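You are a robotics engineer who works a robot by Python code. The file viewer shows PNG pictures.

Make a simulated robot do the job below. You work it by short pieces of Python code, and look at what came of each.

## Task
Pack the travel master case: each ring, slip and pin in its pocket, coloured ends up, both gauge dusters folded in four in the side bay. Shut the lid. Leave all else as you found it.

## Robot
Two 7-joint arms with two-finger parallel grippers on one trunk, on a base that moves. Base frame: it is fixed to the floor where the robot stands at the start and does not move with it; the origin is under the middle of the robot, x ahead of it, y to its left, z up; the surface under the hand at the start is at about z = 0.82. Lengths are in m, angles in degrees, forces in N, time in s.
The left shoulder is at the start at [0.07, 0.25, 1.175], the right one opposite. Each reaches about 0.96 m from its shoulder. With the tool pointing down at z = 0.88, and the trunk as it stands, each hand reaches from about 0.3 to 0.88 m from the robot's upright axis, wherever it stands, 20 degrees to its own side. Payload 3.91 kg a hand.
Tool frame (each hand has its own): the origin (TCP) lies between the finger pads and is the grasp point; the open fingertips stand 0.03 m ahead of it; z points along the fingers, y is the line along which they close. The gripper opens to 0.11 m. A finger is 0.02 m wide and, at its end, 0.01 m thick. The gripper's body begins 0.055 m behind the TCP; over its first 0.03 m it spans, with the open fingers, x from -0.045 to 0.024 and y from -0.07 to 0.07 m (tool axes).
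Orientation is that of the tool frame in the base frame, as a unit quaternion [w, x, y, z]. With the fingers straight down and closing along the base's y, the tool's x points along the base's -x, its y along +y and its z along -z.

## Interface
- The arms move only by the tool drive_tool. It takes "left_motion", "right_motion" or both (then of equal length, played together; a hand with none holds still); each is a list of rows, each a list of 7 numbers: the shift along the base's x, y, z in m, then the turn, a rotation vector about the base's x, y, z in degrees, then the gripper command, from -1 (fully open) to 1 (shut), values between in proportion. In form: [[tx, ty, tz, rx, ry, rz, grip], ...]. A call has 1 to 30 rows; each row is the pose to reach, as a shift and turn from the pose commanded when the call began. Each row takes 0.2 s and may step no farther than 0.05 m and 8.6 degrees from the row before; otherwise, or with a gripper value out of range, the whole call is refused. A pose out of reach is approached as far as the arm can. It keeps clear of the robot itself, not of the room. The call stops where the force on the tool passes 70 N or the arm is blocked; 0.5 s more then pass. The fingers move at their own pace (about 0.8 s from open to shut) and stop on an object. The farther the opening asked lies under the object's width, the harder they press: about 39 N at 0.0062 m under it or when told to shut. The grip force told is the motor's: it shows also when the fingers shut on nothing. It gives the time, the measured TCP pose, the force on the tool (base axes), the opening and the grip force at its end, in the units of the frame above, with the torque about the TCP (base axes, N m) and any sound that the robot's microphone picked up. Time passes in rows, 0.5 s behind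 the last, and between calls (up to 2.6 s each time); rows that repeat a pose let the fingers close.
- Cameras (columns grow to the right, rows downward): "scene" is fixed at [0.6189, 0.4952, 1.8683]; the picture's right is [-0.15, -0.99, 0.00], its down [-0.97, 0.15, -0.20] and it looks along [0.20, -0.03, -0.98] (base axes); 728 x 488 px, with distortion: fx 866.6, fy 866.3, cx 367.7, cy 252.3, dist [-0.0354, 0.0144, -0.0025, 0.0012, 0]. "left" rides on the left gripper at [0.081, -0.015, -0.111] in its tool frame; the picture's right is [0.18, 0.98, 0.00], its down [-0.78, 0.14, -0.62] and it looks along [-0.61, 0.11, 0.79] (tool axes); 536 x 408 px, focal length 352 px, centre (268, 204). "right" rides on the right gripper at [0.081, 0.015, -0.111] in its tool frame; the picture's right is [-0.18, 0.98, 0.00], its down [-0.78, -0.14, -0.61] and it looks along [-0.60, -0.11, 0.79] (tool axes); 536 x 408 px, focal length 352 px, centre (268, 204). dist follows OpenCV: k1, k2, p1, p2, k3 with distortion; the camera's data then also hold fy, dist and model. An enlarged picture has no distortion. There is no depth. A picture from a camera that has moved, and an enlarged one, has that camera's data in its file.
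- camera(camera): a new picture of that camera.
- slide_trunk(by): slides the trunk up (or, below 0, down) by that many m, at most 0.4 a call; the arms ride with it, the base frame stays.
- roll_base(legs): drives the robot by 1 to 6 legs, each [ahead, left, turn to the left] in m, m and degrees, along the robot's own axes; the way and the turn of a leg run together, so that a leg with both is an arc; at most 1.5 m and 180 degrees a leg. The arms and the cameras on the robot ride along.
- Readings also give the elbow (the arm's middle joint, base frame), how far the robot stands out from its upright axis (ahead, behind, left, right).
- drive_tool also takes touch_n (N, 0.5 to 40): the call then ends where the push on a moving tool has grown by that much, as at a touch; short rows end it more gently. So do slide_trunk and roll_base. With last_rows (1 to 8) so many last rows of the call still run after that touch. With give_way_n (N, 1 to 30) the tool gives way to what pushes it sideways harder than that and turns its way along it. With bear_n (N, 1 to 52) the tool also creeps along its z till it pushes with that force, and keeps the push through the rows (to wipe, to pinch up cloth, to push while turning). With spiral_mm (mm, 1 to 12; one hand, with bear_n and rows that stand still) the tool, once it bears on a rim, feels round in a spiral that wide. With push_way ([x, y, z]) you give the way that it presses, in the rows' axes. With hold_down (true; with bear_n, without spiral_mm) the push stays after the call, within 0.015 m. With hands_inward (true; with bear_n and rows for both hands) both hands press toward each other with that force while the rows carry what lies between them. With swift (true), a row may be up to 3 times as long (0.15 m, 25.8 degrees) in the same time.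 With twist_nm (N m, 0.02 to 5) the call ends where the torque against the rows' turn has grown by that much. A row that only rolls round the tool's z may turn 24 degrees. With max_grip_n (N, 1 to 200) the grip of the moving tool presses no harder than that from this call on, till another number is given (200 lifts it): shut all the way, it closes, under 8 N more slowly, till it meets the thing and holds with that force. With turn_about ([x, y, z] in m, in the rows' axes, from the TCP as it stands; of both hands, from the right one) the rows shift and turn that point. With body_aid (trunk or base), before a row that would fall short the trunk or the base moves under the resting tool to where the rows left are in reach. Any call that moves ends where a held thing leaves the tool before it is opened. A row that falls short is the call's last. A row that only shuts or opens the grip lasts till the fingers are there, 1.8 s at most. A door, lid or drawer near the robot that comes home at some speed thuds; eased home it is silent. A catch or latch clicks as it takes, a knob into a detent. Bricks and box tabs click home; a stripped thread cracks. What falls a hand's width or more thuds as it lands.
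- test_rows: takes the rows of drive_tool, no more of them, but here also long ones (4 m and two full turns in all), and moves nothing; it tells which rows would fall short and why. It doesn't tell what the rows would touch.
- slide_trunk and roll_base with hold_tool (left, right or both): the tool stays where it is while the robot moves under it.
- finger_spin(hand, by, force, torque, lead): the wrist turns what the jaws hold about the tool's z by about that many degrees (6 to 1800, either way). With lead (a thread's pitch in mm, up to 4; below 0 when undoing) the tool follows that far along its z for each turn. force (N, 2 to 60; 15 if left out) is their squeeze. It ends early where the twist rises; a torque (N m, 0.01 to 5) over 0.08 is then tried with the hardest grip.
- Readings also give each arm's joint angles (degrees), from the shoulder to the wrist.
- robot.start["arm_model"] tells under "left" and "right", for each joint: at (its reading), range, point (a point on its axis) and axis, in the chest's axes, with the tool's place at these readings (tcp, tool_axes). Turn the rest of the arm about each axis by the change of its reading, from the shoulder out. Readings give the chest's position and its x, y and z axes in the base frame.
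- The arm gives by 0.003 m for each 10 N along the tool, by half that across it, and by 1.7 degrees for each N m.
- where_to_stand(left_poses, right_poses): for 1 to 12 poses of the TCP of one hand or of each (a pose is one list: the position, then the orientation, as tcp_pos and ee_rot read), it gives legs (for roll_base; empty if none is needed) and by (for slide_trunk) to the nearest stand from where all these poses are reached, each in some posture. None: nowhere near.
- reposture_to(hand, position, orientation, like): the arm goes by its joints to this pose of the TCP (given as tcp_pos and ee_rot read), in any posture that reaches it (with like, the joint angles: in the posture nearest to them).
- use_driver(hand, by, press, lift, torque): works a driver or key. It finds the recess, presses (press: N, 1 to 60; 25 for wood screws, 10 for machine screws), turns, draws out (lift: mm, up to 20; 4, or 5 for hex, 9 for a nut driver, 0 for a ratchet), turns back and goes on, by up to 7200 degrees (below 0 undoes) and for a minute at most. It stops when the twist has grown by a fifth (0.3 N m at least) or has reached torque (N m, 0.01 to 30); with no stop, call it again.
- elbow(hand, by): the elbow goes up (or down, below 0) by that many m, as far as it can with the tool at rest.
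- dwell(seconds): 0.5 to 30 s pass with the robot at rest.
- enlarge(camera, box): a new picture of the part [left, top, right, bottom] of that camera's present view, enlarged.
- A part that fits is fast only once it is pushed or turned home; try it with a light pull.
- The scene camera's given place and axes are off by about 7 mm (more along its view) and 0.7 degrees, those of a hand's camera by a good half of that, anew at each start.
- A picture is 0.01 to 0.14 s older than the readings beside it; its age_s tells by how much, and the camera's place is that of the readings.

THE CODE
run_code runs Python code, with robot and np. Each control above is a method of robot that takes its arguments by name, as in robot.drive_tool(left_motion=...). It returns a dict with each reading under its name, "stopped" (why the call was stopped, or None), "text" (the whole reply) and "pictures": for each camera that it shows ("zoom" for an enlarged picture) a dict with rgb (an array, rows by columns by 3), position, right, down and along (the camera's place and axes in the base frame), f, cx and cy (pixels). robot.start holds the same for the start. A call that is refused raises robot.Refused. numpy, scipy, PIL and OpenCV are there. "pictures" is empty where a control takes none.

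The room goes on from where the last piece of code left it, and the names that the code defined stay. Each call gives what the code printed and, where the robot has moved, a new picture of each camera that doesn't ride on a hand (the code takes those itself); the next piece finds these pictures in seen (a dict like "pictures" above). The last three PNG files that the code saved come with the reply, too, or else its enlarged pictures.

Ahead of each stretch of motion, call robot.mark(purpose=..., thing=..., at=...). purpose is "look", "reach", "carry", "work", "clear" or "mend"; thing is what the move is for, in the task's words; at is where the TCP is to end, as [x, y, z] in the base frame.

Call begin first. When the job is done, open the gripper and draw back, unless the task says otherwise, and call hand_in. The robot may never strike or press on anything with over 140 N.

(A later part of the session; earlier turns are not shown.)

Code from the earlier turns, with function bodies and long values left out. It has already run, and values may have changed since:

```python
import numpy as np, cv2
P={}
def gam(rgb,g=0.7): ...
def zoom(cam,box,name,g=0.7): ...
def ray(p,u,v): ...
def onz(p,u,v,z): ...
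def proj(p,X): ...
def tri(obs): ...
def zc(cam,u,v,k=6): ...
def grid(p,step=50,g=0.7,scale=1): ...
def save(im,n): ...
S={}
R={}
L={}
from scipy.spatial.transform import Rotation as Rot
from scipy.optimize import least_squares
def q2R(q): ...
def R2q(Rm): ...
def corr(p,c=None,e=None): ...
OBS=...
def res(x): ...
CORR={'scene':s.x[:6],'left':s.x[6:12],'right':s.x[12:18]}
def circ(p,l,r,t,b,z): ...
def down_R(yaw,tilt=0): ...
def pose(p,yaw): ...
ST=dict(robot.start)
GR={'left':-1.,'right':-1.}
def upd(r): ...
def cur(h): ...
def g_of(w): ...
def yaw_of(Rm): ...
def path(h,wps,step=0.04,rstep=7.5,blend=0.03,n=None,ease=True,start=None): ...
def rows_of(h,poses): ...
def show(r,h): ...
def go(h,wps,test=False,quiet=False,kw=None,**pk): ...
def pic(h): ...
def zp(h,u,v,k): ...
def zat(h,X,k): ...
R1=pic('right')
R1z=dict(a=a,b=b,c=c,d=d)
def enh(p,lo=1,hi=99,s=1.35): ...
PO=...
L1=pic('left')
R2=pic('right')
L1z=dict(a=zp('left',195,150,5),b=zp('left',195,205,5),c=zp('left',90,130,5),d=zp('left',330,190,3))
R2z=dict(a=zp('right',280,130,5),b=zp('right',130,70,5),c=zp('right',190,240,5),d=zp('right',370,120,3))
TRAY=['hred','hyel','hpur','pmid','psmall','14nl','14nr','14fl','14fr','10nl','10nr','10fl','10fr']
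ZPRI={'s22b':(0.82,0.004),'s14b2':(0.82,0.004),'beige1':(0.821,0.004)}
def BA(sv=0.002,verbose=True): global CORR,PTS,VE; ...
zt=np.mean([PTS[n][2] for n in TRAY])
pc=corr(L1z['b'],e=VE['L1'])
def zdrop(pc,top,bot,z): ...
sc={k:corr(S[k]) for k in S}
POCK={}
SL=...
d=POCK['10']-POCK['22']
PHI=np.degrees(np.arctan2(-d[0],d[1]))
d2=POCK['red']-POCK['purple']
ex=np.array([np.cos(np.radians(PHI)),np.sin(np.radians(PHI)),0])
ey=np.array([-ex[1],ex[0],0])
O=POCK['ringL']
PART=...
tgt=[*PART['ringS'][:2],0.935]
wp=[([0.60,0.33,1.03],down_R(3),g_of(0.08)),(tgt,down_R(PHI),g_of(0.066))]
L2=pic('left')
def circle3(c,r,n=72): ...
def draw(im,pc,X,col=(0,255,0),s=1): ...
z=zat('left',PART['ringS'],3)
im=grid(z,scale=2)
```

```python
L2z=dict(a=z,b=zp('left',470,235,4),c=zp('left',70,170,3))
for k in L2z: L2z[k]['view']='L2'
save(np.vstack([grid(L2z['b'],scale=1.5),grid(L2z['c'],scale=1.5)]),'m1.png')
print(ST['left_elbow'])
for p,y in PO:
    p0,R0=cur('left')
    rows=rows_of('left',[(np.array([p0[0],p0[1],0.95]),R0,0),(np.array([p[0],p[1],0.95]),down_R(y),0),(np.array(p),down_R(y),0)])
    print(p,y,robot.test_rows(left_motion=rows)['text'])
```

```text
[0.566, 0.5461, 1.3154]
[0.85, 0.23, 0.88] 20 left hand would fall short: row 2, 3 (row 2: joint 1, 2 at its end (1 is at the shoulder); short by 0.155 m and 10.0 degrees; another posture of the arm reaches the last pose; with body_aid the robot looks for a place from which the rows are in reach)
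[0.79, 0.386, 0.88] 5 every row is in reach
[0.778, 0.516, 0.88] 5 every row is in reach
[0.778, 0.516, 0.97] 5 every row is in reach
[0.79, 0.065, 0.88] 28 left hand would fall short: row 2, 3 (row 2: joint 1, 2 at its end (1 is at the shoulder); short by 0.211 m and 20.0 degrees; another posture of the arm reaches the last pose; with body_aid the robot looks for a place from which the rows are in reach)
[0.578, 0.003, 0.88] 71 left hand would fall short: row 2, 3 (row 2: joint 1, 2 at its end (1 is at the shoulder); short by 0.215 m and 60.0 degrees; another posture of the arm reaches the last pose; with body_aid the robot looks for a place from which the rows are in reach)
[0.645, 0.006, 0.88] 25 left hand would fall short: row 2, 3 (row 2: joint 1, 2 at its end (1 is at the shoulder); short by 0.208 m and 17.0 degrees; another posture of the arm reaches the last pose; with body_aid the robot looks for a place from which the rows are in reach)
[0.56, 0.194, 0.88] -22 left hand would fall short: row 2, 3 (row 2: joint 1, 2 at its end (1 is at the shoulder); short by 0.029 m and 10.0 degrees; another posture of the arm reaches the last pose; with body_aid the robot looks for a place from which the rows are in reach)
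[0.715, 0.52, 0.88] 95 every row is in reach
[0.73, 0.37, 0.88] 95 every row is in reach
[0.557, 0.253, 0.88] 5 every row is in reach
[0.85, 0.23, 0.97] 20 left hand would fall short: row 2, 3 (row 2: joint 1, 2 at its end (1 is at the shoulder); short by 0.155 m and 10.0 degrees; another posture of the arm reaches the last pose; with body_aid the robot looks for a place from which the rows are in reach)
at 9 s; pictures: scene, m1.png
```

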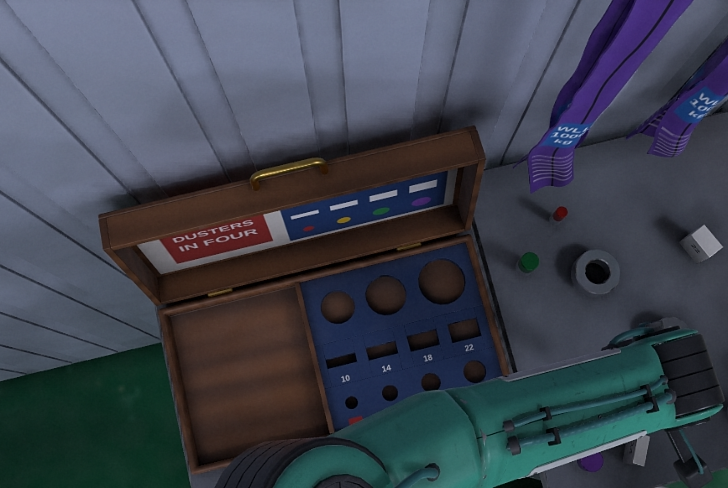

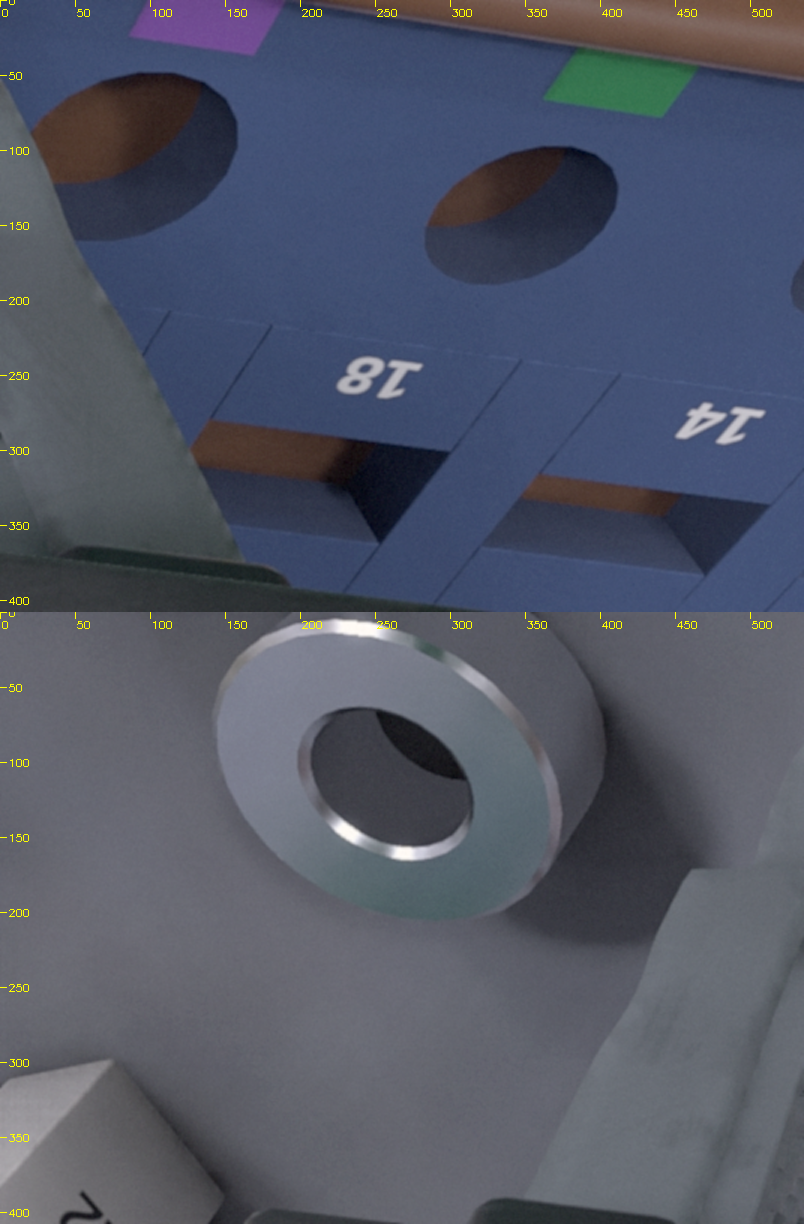

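```python
OBS['smallring'].append((L2z['a'],257.5,186.5))
OBS['midring'].append((L2z['c'],257,115))
OBS['hgreen']=[(S['p2'],222,257.5),(L2z['b'],348,143.7)]
OBS['18nl']=[(S['p5'],406,268),(L2z['b'],300,301)];OBS['18fl']=[(S['p5'],390,206),(L2z['b'],253,362)]
OBS['14nr'].append((L2z['b'],362,317));OBS['14nl'].append((L2z['b'],513,336));OBS['14fl'].append((L2z['b'],470,383));OBS['14fr'].append((L2z['b'],321,364))
OBS['s22b'].append((L2z['c'],75,299));OBS['s22b2']=[(S['b'],432,196),(L2z['c'],150,389)]
TRAY+=['hgreen','18nl','18fl']
BA(sv=0.003)
z=L2z['a'];pc=corr(z,e=VE['L2']);X=PTS['smallring']
print('dia',np.linalg.norm(onz(pc,163,183,X[2]-.001)-onz(pc,355,183,X[2]-.001)),'bottom z',zdrop(pc,(257,84),(256,52),X[2]-0.0012))
```

```text
cost 10.3529406547161
{'scene': array([-0.0031, -0.0032, -0.0102,  0.0108, -0.0038, -0.0083]), 'left': array([-0.003 ,  0.0001, -0.001 ,  0.0018, -0.0032,  0.0044]), 'right': array([-0.0015, -0.0033,  0.0011,  0.001 , -0.0007, -0.0033])}
{'L0': array([-0.0007, -0.0013, -0.0003, -0.0009,  0.0004, -0.0008]), 'L1': array([ 0.0001, -0.0013,  0.0002, -0.0005, -0.0005, -0.0018]), 'L2': array([0.0005, 0.001 , 0.0005, 0.0012, 0.0009, 0.0006]), 'R0': array([ 0.0005, -0.0002, -0.0008, -0.0005, -0.0005,  0.0008]), 'R1': array([-0.001 ,  0.0011, -0.0009,  0.0006,  0.0007,  0.0003]), 'R2': array([-0.0005, -0.0002,  0.    , -0.0001,  0.0002, -0.0003])}
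green [0.7967 0.2783 0.8639] 1.1
midring [0.6839 0.122  0.8436] 0.9
smallring [0.6271 0.231  0.8439] 1.3
s22t [0.7704 0.063  0.8615] 0.6
s22b [0.7704 0.0632 0.8207] 0.6
hred [0.6626 0.5135 0.842 ] 0.7
hyel [0.6673 0.4667 0.842 ] 0.6
s14t1 [0.5416 0.1914 0.861 ] 0.6
s14t2 [0.5466 0.2038 0.8613] 0.3
s14t3 [0.5788 0.1908 0.8611] 0.3
s14t4 [0.5735 0.1784 0.8615] 0.4
s14b2 [0.547  0.2037 0.8201] 0.4
hpur [0.6776 0.3631 0.8419] 0.3
pmid [0.7843 0.4541 0.8419] 0.5
psmall [0.7785 0.5139 0.8419] 0.3
14nl [0.7093 0.4861 0.8418] 0.6
14nr [0.7126 0.4502 0.8421] 0.8
14fl [0.7246 0.4874 0.842 ] 0.7
14fr [0.7279 0.4513 0.8421] 0.6
10nl [0.7062 0.536  0.8419] 0.3
10nr [0.7099 0.4999 0.842 ] 0.8
10fl [0.7173 0.5371 0.8419] 0.3
10fr [0.7208 0.501  0.8419] 0.6
beige1 [ 0.5592 -0.2909  0.8201] 0.4
redc [ 0.8054 -0.1545  0.8239] 0.4
hgreen [0.6722 0.4168 0.8419] 0.1
18nl [0.7123 0.435  0.8419] 0.3
18fl [0.7315 0.4369 0.8419] 0.5
s22b2 [0.8006 0.0793 0.8203] 0.4
dia 0.038561690476558344 bottom z 0.8211501747023733
at 9 s; pictures: none, as the robot has not moved
```

```python
def tool2base(p,X): return p['tcp']+np.atleast_2d(X)@p['R'].T
w=ST['left_grip_width']
ims=[]
for u,v,sg in((190,150,-1),(360,175,1)):
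    z=zp('left',u,v,5);im=grid(z,scale=1.3)
    X=[[x,sg*w/2,0.03] for x in np.linspace(-.01,.01,11)]+[[x,sg*w/2,zz] for x in(-.01,.01) for zz in np.linspace(0,.03,7)]
    draw(im,corr(z),tool2base(z,X),s=1.3);draw(im,z,tool2base(z,X),(255,0,0),s=1.3);ims.append(im)
save(np.hstack(ims),'m1.png');FZ=z
```

```text
at 9 s; pictures: m1.png
```

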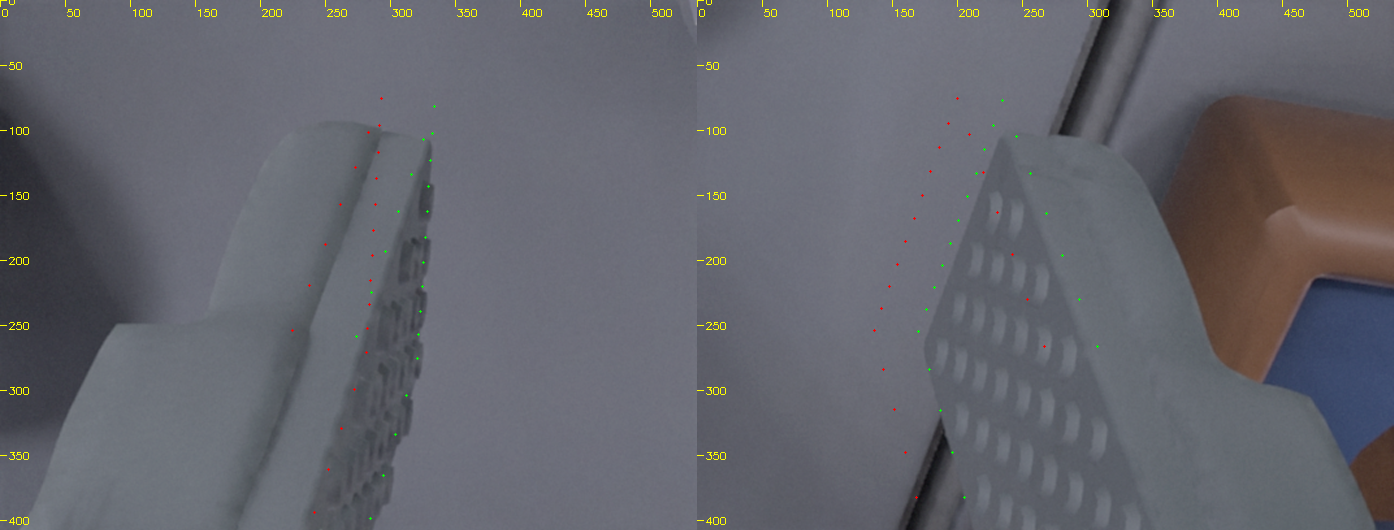

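```python
zf=zp('left',190,150,5)
FING=[(FZ,np.array([0,w/2,0.03]),204.5,187),(zf,np.array([0,-w/2,0.03]),328,199)]
def BA(sv=0.003,verbose=True):
    global CORR,VE,PTS
    names=list(OBS);views=sorted({p['view'] for n in names for p,_,_ in OBS[n] if 'view' in p})
    X0=np.array([tri([(corr(p),u,v) for p,u,v in OBS[n]])[0] for n in names]);nv=len(views)
    def res(x,split=False):
        c={'scene':x[:6],'left':x[6:12],'right':x[12:18]}
        e=x[18:18+6*nv].reshape(-1,6);X=x[18+6*nv:].reshape(-1,3);r=[];cache={};d={}
        for n,Xi in zip(names,X):
            for p,u,v in OBS[n]:
                if id(p) not in cache: cache[id(p)]=corr(p,c[p['cam']],e[views.index(p['view'])] if 'view' in p else None)
                rr=(proj(cache[id(p)],Xi)[0]-[u,v]);r+=list(rr/1.5);d.setdefault(n,[]).append(rr.round(1))
            if n in ZPRI: r.append((Xi[2]-ZPRI[n][0])/ZPRI[n][1])
        for p,Xt,u,v in FING: r+=list((proj(corr(p,c[p['cam']]),tool2base(p,Xt))[0]-[u,v])/6)
        zs=np.array([X[names.index(n)][2] for n in TRAY]);r+=list((zs-zs.mean())/0.0003)
        r+=list(x[:3]/[.005,.005,.01])+list(x[3:6]/0.008)
        for o in(6,12): r+=list(x[o:o+3]/0.003)+list(x[o+3:o+6]/0.005)
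        r+=list((e/[sv,sv,sv,.003,.003,.003]).ravel())
        return d if split else np.array(r)
    s=least_squares(res,np.r_[CORR['scene'],CORR['left'],CORR['right'],np.zeros(6*nv),X0.ravel()],x_scale=0.01)
    CORR={'scene':s.x[:6],'left':s.x[6:12],'right':s.x[12:18]}
    VE=dict(zip(views,s.x[18:18+6*nv].reshape(-1,6)));PTS=dict(zip(names,s.x[18+6*nv:].reshape(-1,3)))
    print('cost',s.cost);print(CORR);print(VE)
    if verbose:
        d=res(s.x,True)
        for n in names: print(n,PTS[n],np.abs(d[n]).max())
BA(verbose=False)
def refresh():
    global zt,sc,PHI,ex,ey,ZT
    zt=np.mean([PTS[n][2] for n in TRAY]);sc={k:corr(S[k]) for k in S};ZT=PTS['s14b2'][2]
    POCK['ringS']=PTS['psmall'];POCK['ringM']=PTS['pmid'];POCK['ringL']=onz(sc['p4'],345,131,zt)
    POCK['red']=PTS['hred'];POCK['yellow']=PTS['hyel'];POCK['purple']=PTS['hpur'];POCK['green']=PTS['hgreen']
    for k,v in SL.items(): POCK[k]=np.array([onz(sc['p5'],*uv,zt) for uv in v]).mean(0)
    d=POCK['10']-POCK['22'];PHI=np.degrees(np.arctan2(-d[0],d[1]))
    ex=np.array([np.cos(np.radians(PHI)),np.sin(np.radians(PHI)),0]);ey=np.array([-ex[1],ex[0],0])
    zr=PTS['smallring'][2];zq=PTS['green'][2]
    PART.update({'ringS':PTS['smallring'],'ringM':PTS['midring'],'ringL':onz(sc['big'],368,239,zr),'green':PTS['green'],'red':onz(sc['a'],344.5,47,zq),'purple':onz(sc['d'],253.5,391,zq),'yellow':onz(corr(R['a'],e=VE['R0']),409,81.5,zq)})
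    print('zt',zt,'table',ZT,'phi',PHI);print(PART);print(POCK)
refresh()
X=PTS['smallring']-VE['L2'][:3];print(X,onz(corr(L2z['a']),257.5,186.5,X[2]))
```

```text
cost 11.20235724197079
{'scene': array([-0.0031, -0.0029, -0.0095,  0.0104, -0.0033, -0.0087]), 'left': array([-0.0031, -0.0015, -0.0007,  0.0018, -0.0036,  0.0037]), 'right': array([-0.0014, -0.0027,  0.0009,  0.0017, -0.0013, -0.0041])}
{'L0': array([-0.0005, -0.0013,  0.0001, -0.0009,  0.0002, -0.0007]), 'L1': array([ 0.0003, -0.0013,  0.0005, -0.0004, -0.0006, -0.0018]), 'L2': array([0.0009, 0.0011, 0.0011, 0.0013, 0.0008, 0.0007]), 'R0': array([ 0.0001, -0.0003, -0.0014, -0.0007, -0.0003,  0.001 ]), 'R1': array([-0.0012,  0.001 , -0.0009,  0.0005,  0.0009,  0.0002]), 'R2': array([-0.0006, -0.0002, -0.0001, -0.0001,  0.0002, -0.0003])}
zt 0.8412521652678076 table 0.8196813241924898 phi 5.7040531536928745
{'ringS': array([0.6264, 0.2306, 0.8434]), 'ringM': array([0.6833, 0.1217, 0.8431]), 'ringL': array([0.7747, 0.1945, 0.8434]), 'green': array([0.796 , 0.278 , 0.8633]), 'red': array([0.85  , 0.2291, 0.8633]), 'purple': array([0.5561, 0.2491, 0.8633]), 'yellow': array([0.584 , 0.0588, 0.8633])}
{'ringS': array([0.7777, 0.5135, 0.8412]), 'ringM': array([0.7836, 0.4538, 0.8412]), 'ringL': array([0.7905, 0.384 , 0.8413]), 'red': array([0.6618, 0.5131, 0.8413]), 'yellow': array([0.6666, 0.4663, 0.8413]), 'purple': array([0.6769, 0.3627, 0.8412]), 'green': array([0.6716, 0.4164, 0.8412]), '10': array([0.7128, 0.518 , 0.8413]), '14': array([0.7178, 0.4683, 0.8413]), '18': array([0.7228, 0.4175, 0.8413]), '22': array([0.7279, 0.3668, 0.8413])}
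[0.6255 0.2295 0.8422] [0.6254 0.2292 0.8422]
at 9 s; pictures: 090_zoom.png
```

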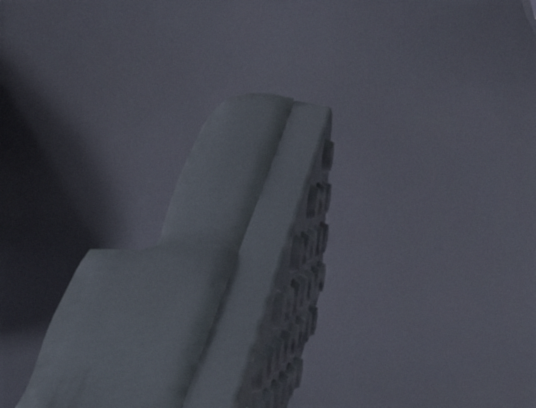

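```python
def play(h,poses,kw=None,quiet=False):
    rows=rows_of(h,poses)
    r=upd(robot.drive_tool(**{h+'_motion':rows},**(kw or {})));GR[h]=rows[-1][6]
    if not quiet: show(r,h)
    return r
def grasp(h,X,Rm,g=1.0,gmid=None,step=0.03):
    ps=path(h,[(X,Rm,gmid)],step=step)
    ps.append((ps[-1][0],ps[-1][1],g))
    return play(h,ps)
G=np.array([0.6255,0.2293,0.8632])
robot.mark(purpose='reach',thing='small ring',at=list(map(float,G)))
r=grasp('left',G,down_R(PHI),gmid=g_of(0.054))
z=zat('left',G+[0,0,-0.025],2.5);im=grid(z,scale=2);draw(im,corr(z),circle3([0.6255,0.2293,0.8422],0.0195),s=2);save(im,'z.png');ZG=z
```

```text
left pos [0.6262 0.2312 0.9174] yaw 5.7 z [-0.002 -0.    -1.   ] F [0.0, -0.2, 0.2] T [0.02, 0.01, 0.01] w 0.0589 gf 0.0 q [-66.2, 146.7, 51.2, 125.2, 92.8, -58.5, 90.3]
  > left hand out of reach, approached as far as the arm can: row 2 (row 2: joint 1, 2 at its end (1 is at the shoulder); short by 0.024 m and 0.0 degrees)
  > left joints allow a turn about the tool's z of: [260.0, -80.0]
at 9 s; pictures: scene, z.png
```

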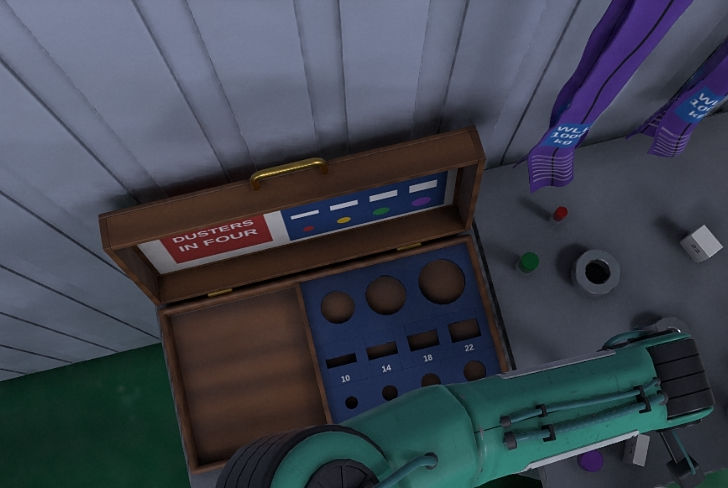

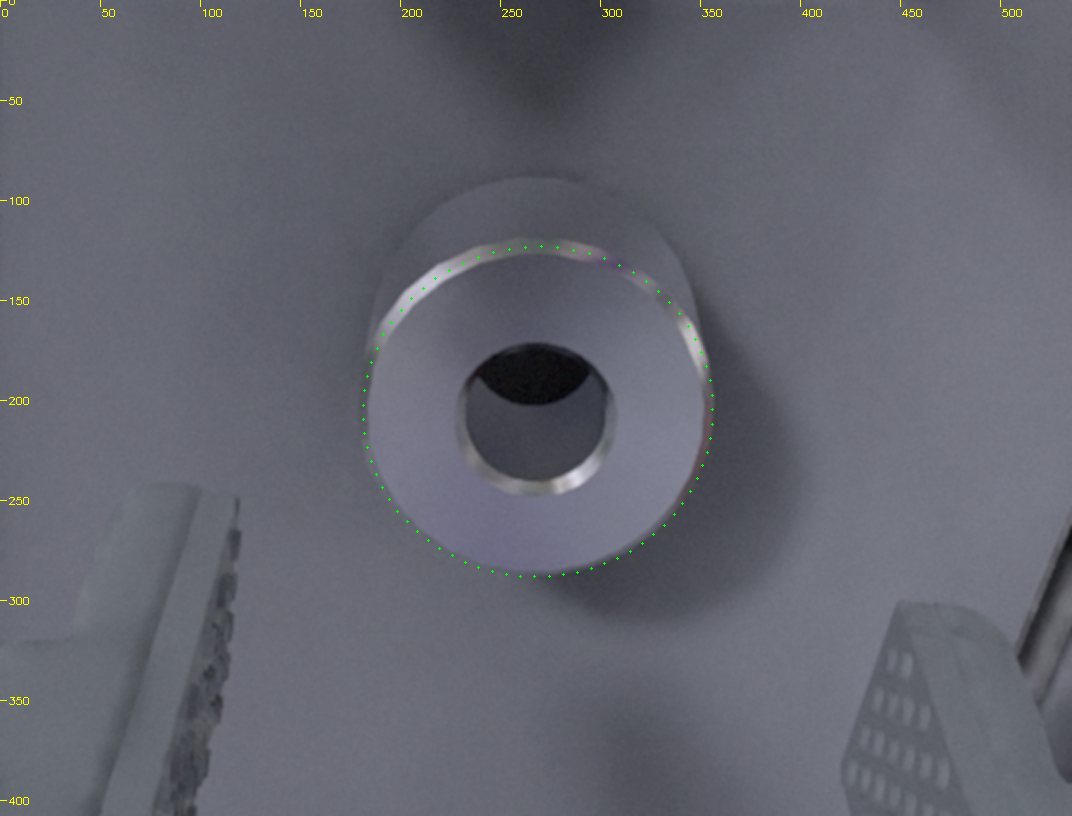

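```python
AM=robot.start['arm_model']
def chest(): return np.array(ST['chest position']),np.array(ST['chest axes']).T
def FK(h,q,pts=False):
    m=AM[h];Rm=np.eye(3);t=np.zeros(3);J=[]
    for i in range(7):
        a=np.array(m['axis'][i]);a/=np.linalg.norm(a);p=np.array(m['point'][i])
        J.append(Rm@p+t)
        Ri=Rot.from_rotvec(a*np.radians(q[i]-m['at'][i])).as_matrix()
        t=Rm@(p-Ri@p)+t;Rm=Rm@Ri
    c,C=chest();X=C@(Rm@np.array(m['tcp'])+t)+c;Ro=C@Rm@np.array(m['tool_axes']).T
    U,_,Vt=np.linalg.svd(Ro);Ro=U@Vt
    return (X,Ro,np.array(J)@C.T+c) if pts else (X,Ro)
def IK(h,X,Rm,q0,wq=2e-5):
    lo,hi=np.array(AM[h]['range']).T
    def f(q):
        p,Ro=FK(h,q);return np.r_[p-X,0.2*Rot.from_matrix(Ro@Rm.T).as_rotvec(),wq*(q-q0)]
    s=least_squares(f,np.clip(q0,lo+1.5,hi-1.5),bounds=(lo+1,hi-1));return s.x,np.linalg.norm(s.fun[:6])
qn=np.array(ST['left_joint angles']);print(FK('left',qn)[0],cur('left')[0])
rng=np.random.default_rng(0);lo,hi=np.array(AM['left']['range']).T
XB=np.array([0.6255,0.2293,1.0])
sol=[]
for i in range(60):
    q,e=IK('left',XB,down_R(PHI),rng.uniform(lo,hi),wq=1e-6)
    if e<1e-3: sol.append(q)
for q in sorted(sol,key=lambda q:(q[0])): print(q.round(0),FK('left',q,True)[2][3].round(2),'margin',np.min(np.minimum(q-lo,hi-q)).round(0))
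```

```text
[0.6239 0.2295 0.9194] [0.6262 0.2312 0.9174]
[-64. 141.  64. 126. -79.  71. -94.] [0.55 0.57 1.31] margin 2.0
[-57. 144.  56. 126. -75.  64. -95.] [0.54 0.55 1.35] margin 3.0
[-56. 145.  54. 126. 105. -63.  84.] [0.54 0.55 1.35] margin 2.0
[-56. 145.  54. 126. 106. -63.  84.] [0.54 0.55 1.36] margin 2.0
[-55. 146.  52. 126. -74.  61. -96.] [0.54 0.55 1.36] margin 1.0
[-55. 146.  52. 126. -74.  61. -96.] [0.54 0.55 1.36] margin 1.0
[  64.   37.  -58.  126.   82. -114.   87.] [0.56 0.56 1.04] margin 1.0
[  64.   37.  -58.  126.   82. -114.   87.] [0.56 0.56 1.04] margin 1.0
[  64.   37.  -58.  126.   82. -114.   87.] [0.56 0.56 1.04] margin 1.0
[  64.   37.  -58.  126.   82. -114.   87.] [0.56 0.56 1.04] margin 1.0
[  64.   37.  -58.  126.   82. -114.   87.] [0.56 0.56 1.04] margin 1.0
[  64.   37.  -58.  126.   82. -114.   87.] [0.56 0.56 1.04] margin 1.0
[  64.   37.  -58.  126.   82. -114.   87.] [0.56 0.56 1.04] margin 1.0
[ 65.  37. -59. 126. -98. 114. -93.] [0.56 0.56 1.04] margin 1.0
[ 73.  40. -68. 126. -95. 106. -92.] [0.56 0.58 1.09] margin 9.0
[ 80.  42. -77. 126. -92. 100. -91.] [0.56 0.59 1.13] margin 15.0
[ 89.  43. -86. 126.  91. -93.  89.] [0.56 0.59 1.17] margin 18.0
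[ 92.  43. -90. 126. -88.  90. -91.] [0.56 0.59 1.19] margin 18.0
[ 99.  43. -97. 126.  95. -85.  88.] [0.56 0.59 1.22] margin 18.0
[ 106.   42. -105.  126.   97.  -80.   88.] [0.56 0.59 1.25] margin 18.0
[ 107.   41. -107.  126.   98.  -78.   88.] [0.55 0.59 1.26] margin 18.0
[ 110.   41. -110.  126.  -81.   76.  -93.] [0.55 0.58 1.28] margin 18.0
[ 111.   41. -111.  126.  -81.   75.  -93.] [0.55 0.58 1.28] margin 18.0
[ 116.   39. -117.  126.  101.  -70.   86.] [0.55 0.57 1.31] margin 18.0
[ 119.   38. -120.  126.  -77.   68.  -94.] [0.55 0.57 1.33] margin 18.0
[ 119.   37. -120.  126.  -77.   68.  -94.] [0.55 0.56 1.33] margin 18.0
[ 138.   23. -143.  126.  118.  -46.   76.] [0.52 0.48 1.44] margin 4.0
at 9 s; pictures: none, as the robot has not moved
```

```python
robot.mark(purpose='reach',thing='small ring',at=[0.626,0.231,0.863])
r=upd(robot.slide_trunk(by=-0.054));show(r,'left');print(ST['chest position'])
z=zat('left',G+[0,0,-0.025],2.5);im=grid(z,scale=2);draw(im,corr(z),circle3([0.6255,0.2293,0.8422],0.0195),s=2);save(im,'z.png');ZG=z
print(robot.test_rows(left_motion=[[0,0,0,0,0,0,1],[0,0.0,0.04,0,0,0,1]])['text'])
```

```text
left pos [0.6261 0.2308 0.864 ] yaw 5.7 z [ 0.    -0.002 -1.   ] F [0.2, 0.2, -0.1] T [-0.03, 0.04, -0.01] w 0.0589 gf 0.1 q [-66.4, 146.6, 51.3, 125.2, 92.7, -58.6, 90.3]
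[0.1855, 0.0892, 1.1211]
every row is in reach
at 11 s; pictures: scene, z.png
```

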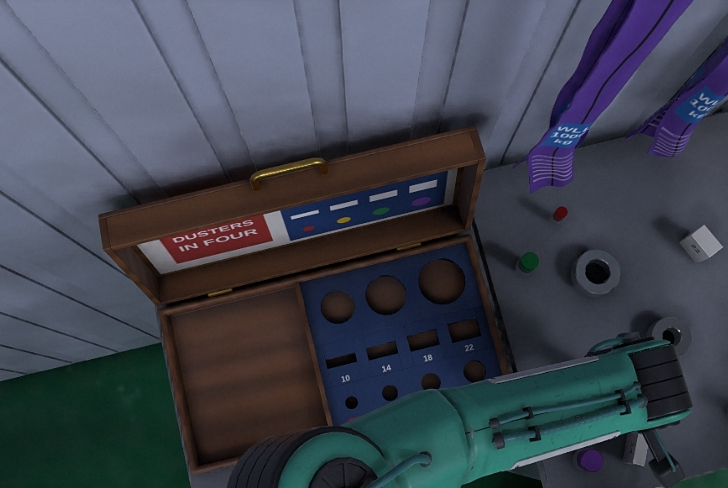

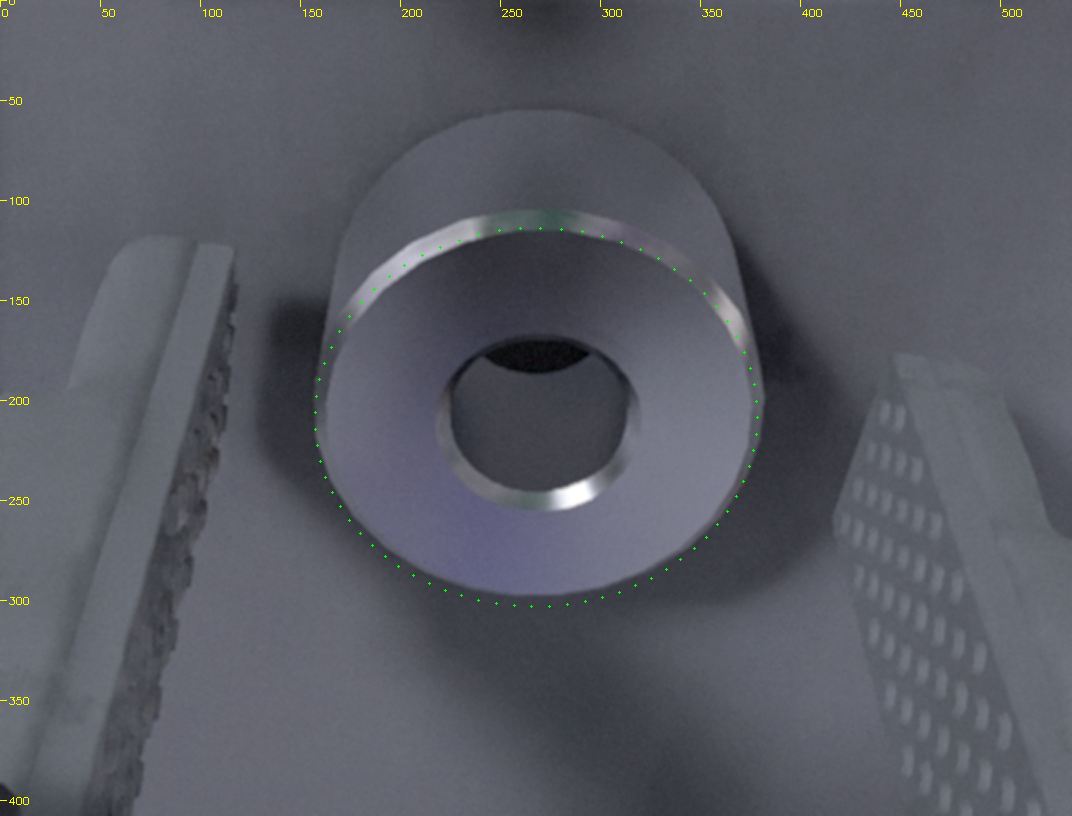

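```python
def safe(h,poses,kw=None,quiet=False):
    rows=rows_of(h,poses);t=robot.test_rows(**{h+'_motion':rows})['text']
    if 'every row is in reach' not in t: raise RuntimeError(t)
    return play(h,poses,kw,quiet)
p0,R0=cur('left')
robot.mark(purpose='reach',thing='small ring',at=list(map(float,p0)))
r=play('left',[(p0,R0,1.0)])
ZG=zat('left',G+[0,0,-0.025],2.5)
assert 0.034<ST['left_grip_width']<0.042
p0,R0=cur('left')
H=np.array([*POCK['ringS'][:2],0.900])
robot.mark(purpose='carry',thing='small ring',at=[*map(float,H[:2]),0.874])
r=safe('left',path('left',[(p0+[0,0,0.06],R0,1,0.03),([0.74,0.49,0.93],down_R(PHI),1),(H,None,1,0.025)]))
z=zat('left',H+[0,0,-0.045],2);im=grid(z,scale=2);draw(im,corr(z),circle3(POCK['ringS'],0.0208),s=2);save(im,'z.png');ZH=z
save(grid(ZG,scale=2),'g.png')
```

```text
left pos [0.6264 0.2309 0.864 ] yaw 5.7 z [-0.002 -0.    -1.   ] F [0.0, 1.2, 1.9] T [-0.08, -0.04, 0.0] w 0.0384 gf 38.7 q [-66.3, 146.7, 51.3, 125.1, 92.8, -58.6, 90.2]
  > left joints allow a turn about the tool's z of: [260.0, -80.0]
left pos [0.7779 0.5142 0.8999] yaw 5.7 z [ 0.    -0.004 -1.   ] F [0.0, 0.2, -1.9] T [-0.03, -0.02, 0.01] w 0.0384 gf 38.8 q [-55.8, 126.2, 36.1, 94.9, 109.2, -64.3, 33.4]
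  > left joints allow a turn about the tool's z of: [200.0, -150.0]
at 15 s; pictures: scene, z.png, g.png
```

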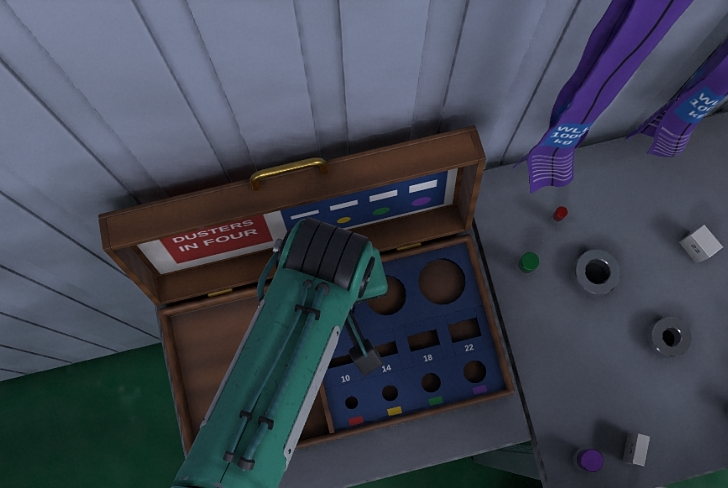

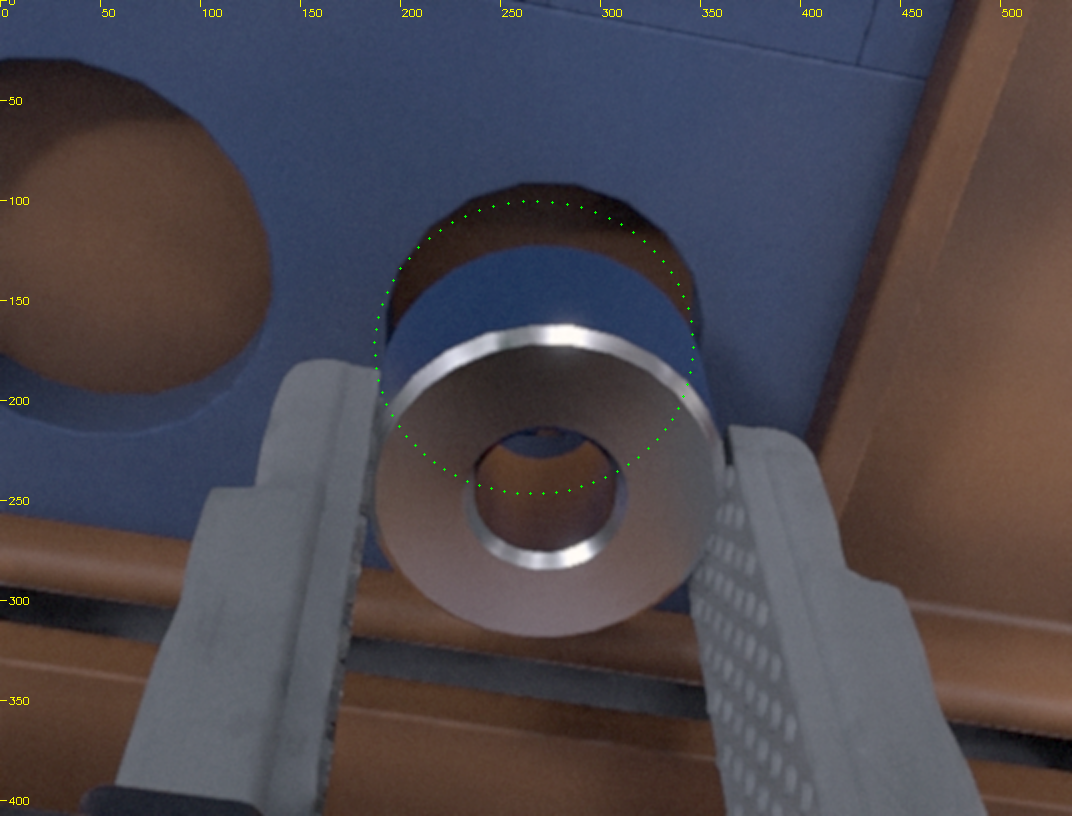

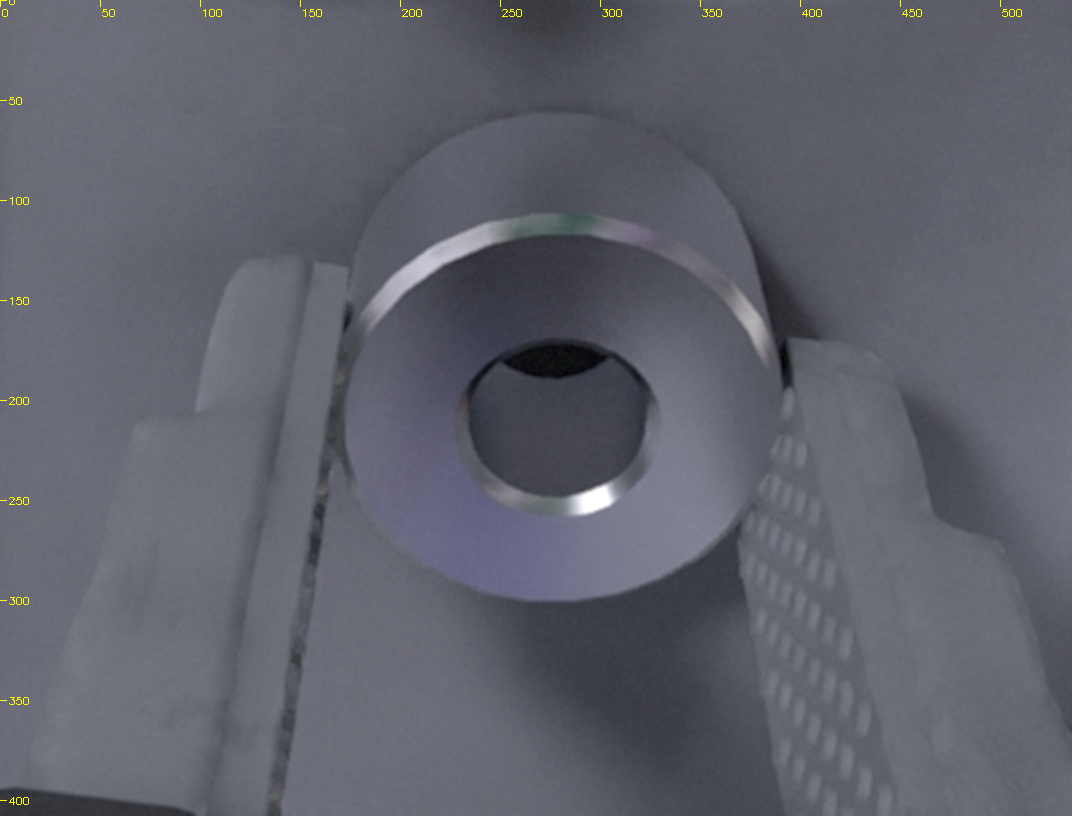

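```python
from scipy.ndimage import gaussian_filter,map_coordinates
# tray model in its own frame (origin: large ring pocket; a along case x, b along case y)
TM={'ringS':['c',0.0,0.130,0.0208],'ringM':['c',0,0.070,0.0246],'ringL':['c',0,0,0.0287],
    'red':['c',-.115,.141,.0076],'yellow':['c',-.115,.094,.0097],'green':['c',-.115,.044,.0117],'purple':['c',-.115,-.010,.0136],
    '10':['r',-.064,.141,.0056,.0182],'14':['r',-.064,.091,.0076,.0182],'18':['r',-.064,.040,.0096,.0182],'22':['r',-.064,-.011,.0116,.0182]}
def outline(m):
    if m[0]=='c':
        n=int(max(32,m[3]*3000));a=np.linspace(0,2*np.pi,n,endpoint=False);N=-np.c_[np.cos(a),np.sin(a)]
        return np.array(m[1:3])-m[3]*N,N
    Q=[];N=[]
    for s in(-1,1):
        for t in np.linspace(-m[4]+.002,m[4]-.002,17): Q.append([m[1]+s*m[3],m[2]+t]);N.append([-s,0])
        for t in np.linspace(-m[3]+.002,m[3]-.002,int(m[3]*1000)): Q.append([m[1]+t,m[2]+s*m[4]]);N.append([0,-s])
    return np.array(Q),np.array(N,float)
def t2b(T,Q,dz=0):
    c,s=np.cos(T[3]),np.sin(T[3]);Q=np.atleast_2d(Q)
    return np.c_[T[0]+c*Q[:,0]-s*Q[:,1],T[1]+s*Q[:,0]+c*Q[:,1],np.full(len(Q),T[2]+dz)]
def prep(p,sig=1.0):
    if '_g' not in p: p['_g']=gaussian_filter(p['rgb'].astype(float),(sig,sig,0))
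    return p['_g']
def samp(im,uv): return np.stack([map_coordinates(im[:,:,c],[uv[...,1],uv[...,0]],order=1,mode='nearest') for c in range(3)],-1)
def find_edges(p,pc,X,Xn,win,blue=True,thr=1.2,mask=None):
    """X: points, Xn: the same points 1 mm to the inside. returns idx, found uv, normals"""
    im=prep(p);H,W=im.shape[:2];uv=proj(pc,X)-0.5*0;d=proj(pc,Xn)-uv;ppm=np.linalg.norm(d,axis=1)
    # true normal from the tangent
    up=np.array([0,0,1.]);tg=proj(pc,X+np.cross(up,Xn-X))-uv;tg/=np.linalg.norm(tg,axis=1)[:,None]
    n=np.c_[-tg[:,1],tg[:,0]];n*=np.sign((n*d).sum(1))[:,None]
    out=[];UV=[];NN=[]
    for i in range(len(X)):
        w=max(3,win*ppm[i]);s=np.arange(-w-3,w+3.01,0.5);pts=uv[i]+s[:,None]*n[i]
        if pts[:,0].min()<1 or pts[:,1].min()<1 or pts[:,0].max()>W-2 or pts[:,1].max()>H-2: continue
        if mask is not None and mask[pts[:,1].astype(int),pts[:,0].astype(int)].any(): continue
        pr=np.mean([samp(im,pts+k*tg[i]-0.5) for k in(-2,0,2)],0)
        if blue and not(pr[:4,2].mean()>1.35*pr[:4,0].mean()): continue
        g=np.linalg.norm(np.gradient(pr,0.5,axis=0),axis=1);g[:4]=0;g[-4:]=0
        pk=[j for j in range(4,len(g)-4) if g[j]>=g[j-1] and g[j]>g[j+1] and g[j]>max(thr,0.22*g.max())]
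        if not pk: continue
        j=pk[0] if blue else max(pk,key=lambda j:g[j])
        den=g[j-1]-2*g[j]+g[j+1];off=0.5*(g[j-1]-g[j+1])/den if den<0 else 0
        out.append(i);UV.append(uv[i]+(s[j]+0.5*off)*n[i]);NN.append(n[i])
    return np.array(out,int),np.array(UV).reshape(-1,2),np.array(NN).reshape(-1,2)
T0=np.r_[POCK['ringL'][:2],zt,np.radians(PHI)]
# refine the model on the scene enlargements
for k,m in TM.items():
    for win in(1.5,0.7):
        E=[]
        for s_ in('p1','p2','p3','p4','p5'):
            Q,N=outline(m);i,uv,n=find_edges(S[s_],sc[s_],t2b(T0,Q),t2b(T0,Q+N*.001),win)
            if len(i): E.append((sc[s_],Q[i],N[i],uv,n))
        def f(x):
            r=[]
            for pc,Q,N,uv,n in E:
                sz=x[2:3] if m[0]=='c' else x[2:4]
                r.append(((proj(pc,t2b(T0,Q+x[:2]-N*sz))-uv)*n).sum(1))
            return np.concatenate(r)
        s=least_squares(f,np.zeros(len(m)-1),loss='cauchy',f_scale=1.0,x_scale=.001)
        for j in range(len(m)-1): m[j+1]+=s.x[j]
    print(k,np.array(m[1:])*1000,len(s.fun),np.median(abs(s.fun)).round(2))
```

```text
ringS [  0.0138 130.2173  20.6966] 124 0.28
ringM [ 0.0054 70.1239 24.6772] 163 0.36
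ringL [-0.045   0.0207 28.6431] 134 0.42
red [-115.163   141.2409    7.5876] 52 0.16
yellow [-115.1295   94.1902    9.6086] 75 0.13
green [-115.1229   44.1195   11.6019] 79 0.14
purple [-115.1282   -9.9565   13.591 ] 80 0.24
10 [-64.1117 141.2811   5.8293  18.2755] 80 0.1
14 [-64.1118  91.1549   7.8337  18.3179] 73 0.06
18 [-64.0885  40.0793   9.8607  18.3302] 118 0.1
22 [-64.089  -10.9986  11.8352  18.3252] 112 0.09
at 15 s; pictures: none, as the robot has not moved
```

```python
PLACED=[]
SIZE={'ringS':('c',.0195,.024),'ringM':('c',.0235,.024),'ringL':('c',.0275,.024),'red':('c',.0068,.044),'yellow':('c',.0088,.044),'green':('c',.0108,.044),'purple':('c',.0128,.044),
      '10':('r',.005,.041),'14':('r',.007,.041),'18':('r',.009,.041),'22':('r',.011,.041)}
def hull(mask,pc,X,grow=3):
    z=(X-pc['position'])@pc['along'];uv=proj(pc,X[z>0.01])
    h=cv2.convexHull(np.clip(uv,-3000,3000).astype(np.int32));cv2.fillConvexPoly(mask,h,1);cv2.polylines(mask,[h],True,1,grow*2)
def boxpts(x,y,z): return np.array([[a,b,c] for a in x for b in y for c in z],float)
def occl(p,pc,held=None,T=None):
    H,W=p['rgb'].shape[:2];m=np.zeros((H,W),np.uint8);w=ST[p['cam']+'_grip_width']/2
    for s in(-1,1):
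        hull(m,pc,tool2base(p,boxpts([-.011,.011],[s*w,s*(w+.012)],[.031,.0])))
        hull(m,pc,tool2base(p,boxpts([-.012,.012],[s*w,s*(w+.02)],[.016,-.06])))
    hull(m,pc,tool2base(p,boxpts([-.045,.024],[-.07,.07],[-.054,-.085])))
    if held is not None: hull(m,pc,held)
    for k in PLACED:
        s=SIZE[k];c=TM[k][1:3]
        Q=outline(['c',*c,s[1]] if s[0]=='c' else ['r',*c,s[1]+.001,.019])[0]
        hull(m,pc,np.vstack([t2b(T,Q),t2b(T,Q,s[2]-.012)]))
    return m.astype(bool)
def register(pics,Tinit,held=None,wins=(4,1.5,0.7),name='reg.png'):
    T=np.array(Tinit,float);Qs,Ns=zip(*[outline(m) for k,m in TM.items()]);Q=np.vstack(Qs);N=np.vstack(Ns)
    for win in wins:
        E=[]
        for p in pics:
            pc=corr(p);i,uv,n=find_edges(p,pc,t2b(T,Q),t2b(T,Q+N*.001),win,mask=occl(p,pc,held,T))
            if len(i): E.append((pc,Q[i],uv,n,p))
        def f(x): return np.r_[np.concatenate([((proj(pc,t2b(x,q))-uv)*n).sum(1) for pc,q,uv,n,_ in E]),(x[2]-Tinit[2])/.003]
        for fs in(win*2,0.8):
            s=least_squares(f,T,loss='cauchy',f_scale=fs,x_scale=[.001,.001,.001,.01]);T=s.x
    cov=np.linalg.inv(s.jac.T@s.jac)
    print('tray',T[:3],'phi %.2f'%np.degrees(T[3]),'n',len(s.fun),'med %.2f'%np.median(abs(s.fun)),'sd mm',(np.sqrt(np.diag(cov))[:3]*500).round(2))
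    ims=[]
    for pc,q,uv,n,p in E:
        im=gam(p['rgb']).copy()
        for u,v in proj(pc,t2b(T,Q)):
            if 0<=u<im.shape[1] and 0<=v<im.shape[0]: im[int(v),int(u)]=(0,255,0)
        for u,v in uv: cv2.circle(im,(int(u),int(v)),1,(255,0,0),-1)
        ims.append(im)
    if name: save(np.hstack(ims),name)
    return T
def traypics(h='left'): return [zp(h,140,125,2),zp(h,400,135,2)]
p0,R0=cur('left')
held=np.vstack([circle3(p0-[0,0,.021],.0205),circle3(p0-[0,0,.046],.0205)])
tp=traypics()
T1=register(tp,T0+[-.002,0,0,0],held)
print(t2b(T1,TM['ringS'][1:3]))
pc=corr(ZH);print('ring top centre',onz(pc,273.5,249,p0[2]-0.864+0.8425),'tcp',p0)
```

```text
tray [0.7883 0.3847 0.8397] phi 5.59 n 136 med 0.38 sd mm [0.06 0.03 0.09]
[[0.7756 0.5143 0.8397]]
ring top centre [0.776  0.5142 0.8784] tcp [0.7779 0.5142 0.8999]
at 15 s; pictures: reg.png
```

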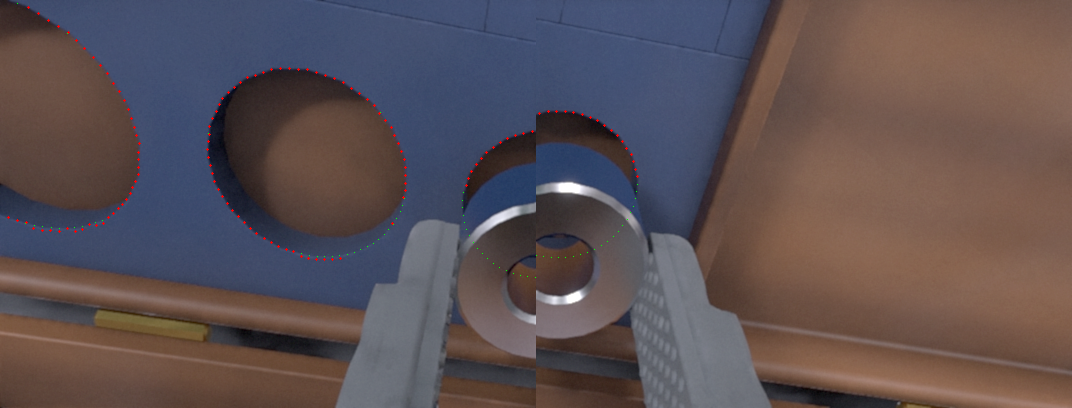

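```python
def lower(h,dxy,ztcp,Rm=None,touch=6,first=0.008):
    p0,R0=cur(h);Rm=R0 if Rm is None else Rm;g=GR[h]
    zs=[p0[2]-first];n=max(2,int(np.ceil((zs[0]-ztcp)/0.005)));zs+=list(np.linspace(zs[0],ztcp,n+1)[1:])
    return safe(h,[(np.array([p0[0]+dxy[0],p0[1]+dxy[1],z]),Rm,g) for z in zs],kw=dict(touch_n=touch))
robot.mark(purpose='carry',thing='small ring',at=[0.7775,0.5143,0.873])
r=lower('left',[-0.0004,0.0001],0.8999-0.0277,first=0.005)
z=zp('left',268,160,2);save(grid(z,scale=2),'z.png')
```

```text
left pos [0.7767 0.5136 0.8746] yaw 5.7 z [-0.002 -0.002 -1.   ] F [-0.3, -0.2, 2.8] T [0.02, 0.09, 0.01] w 0.0384 gf 38.9 q [-56.4, 128.6, 31.8, 94.7, 110.7, -59.4, 32.9]
  > left joints allow a turn about the tool's z of: [200.0, -150.0]
at 17 s; pictures: scene, z.png
```

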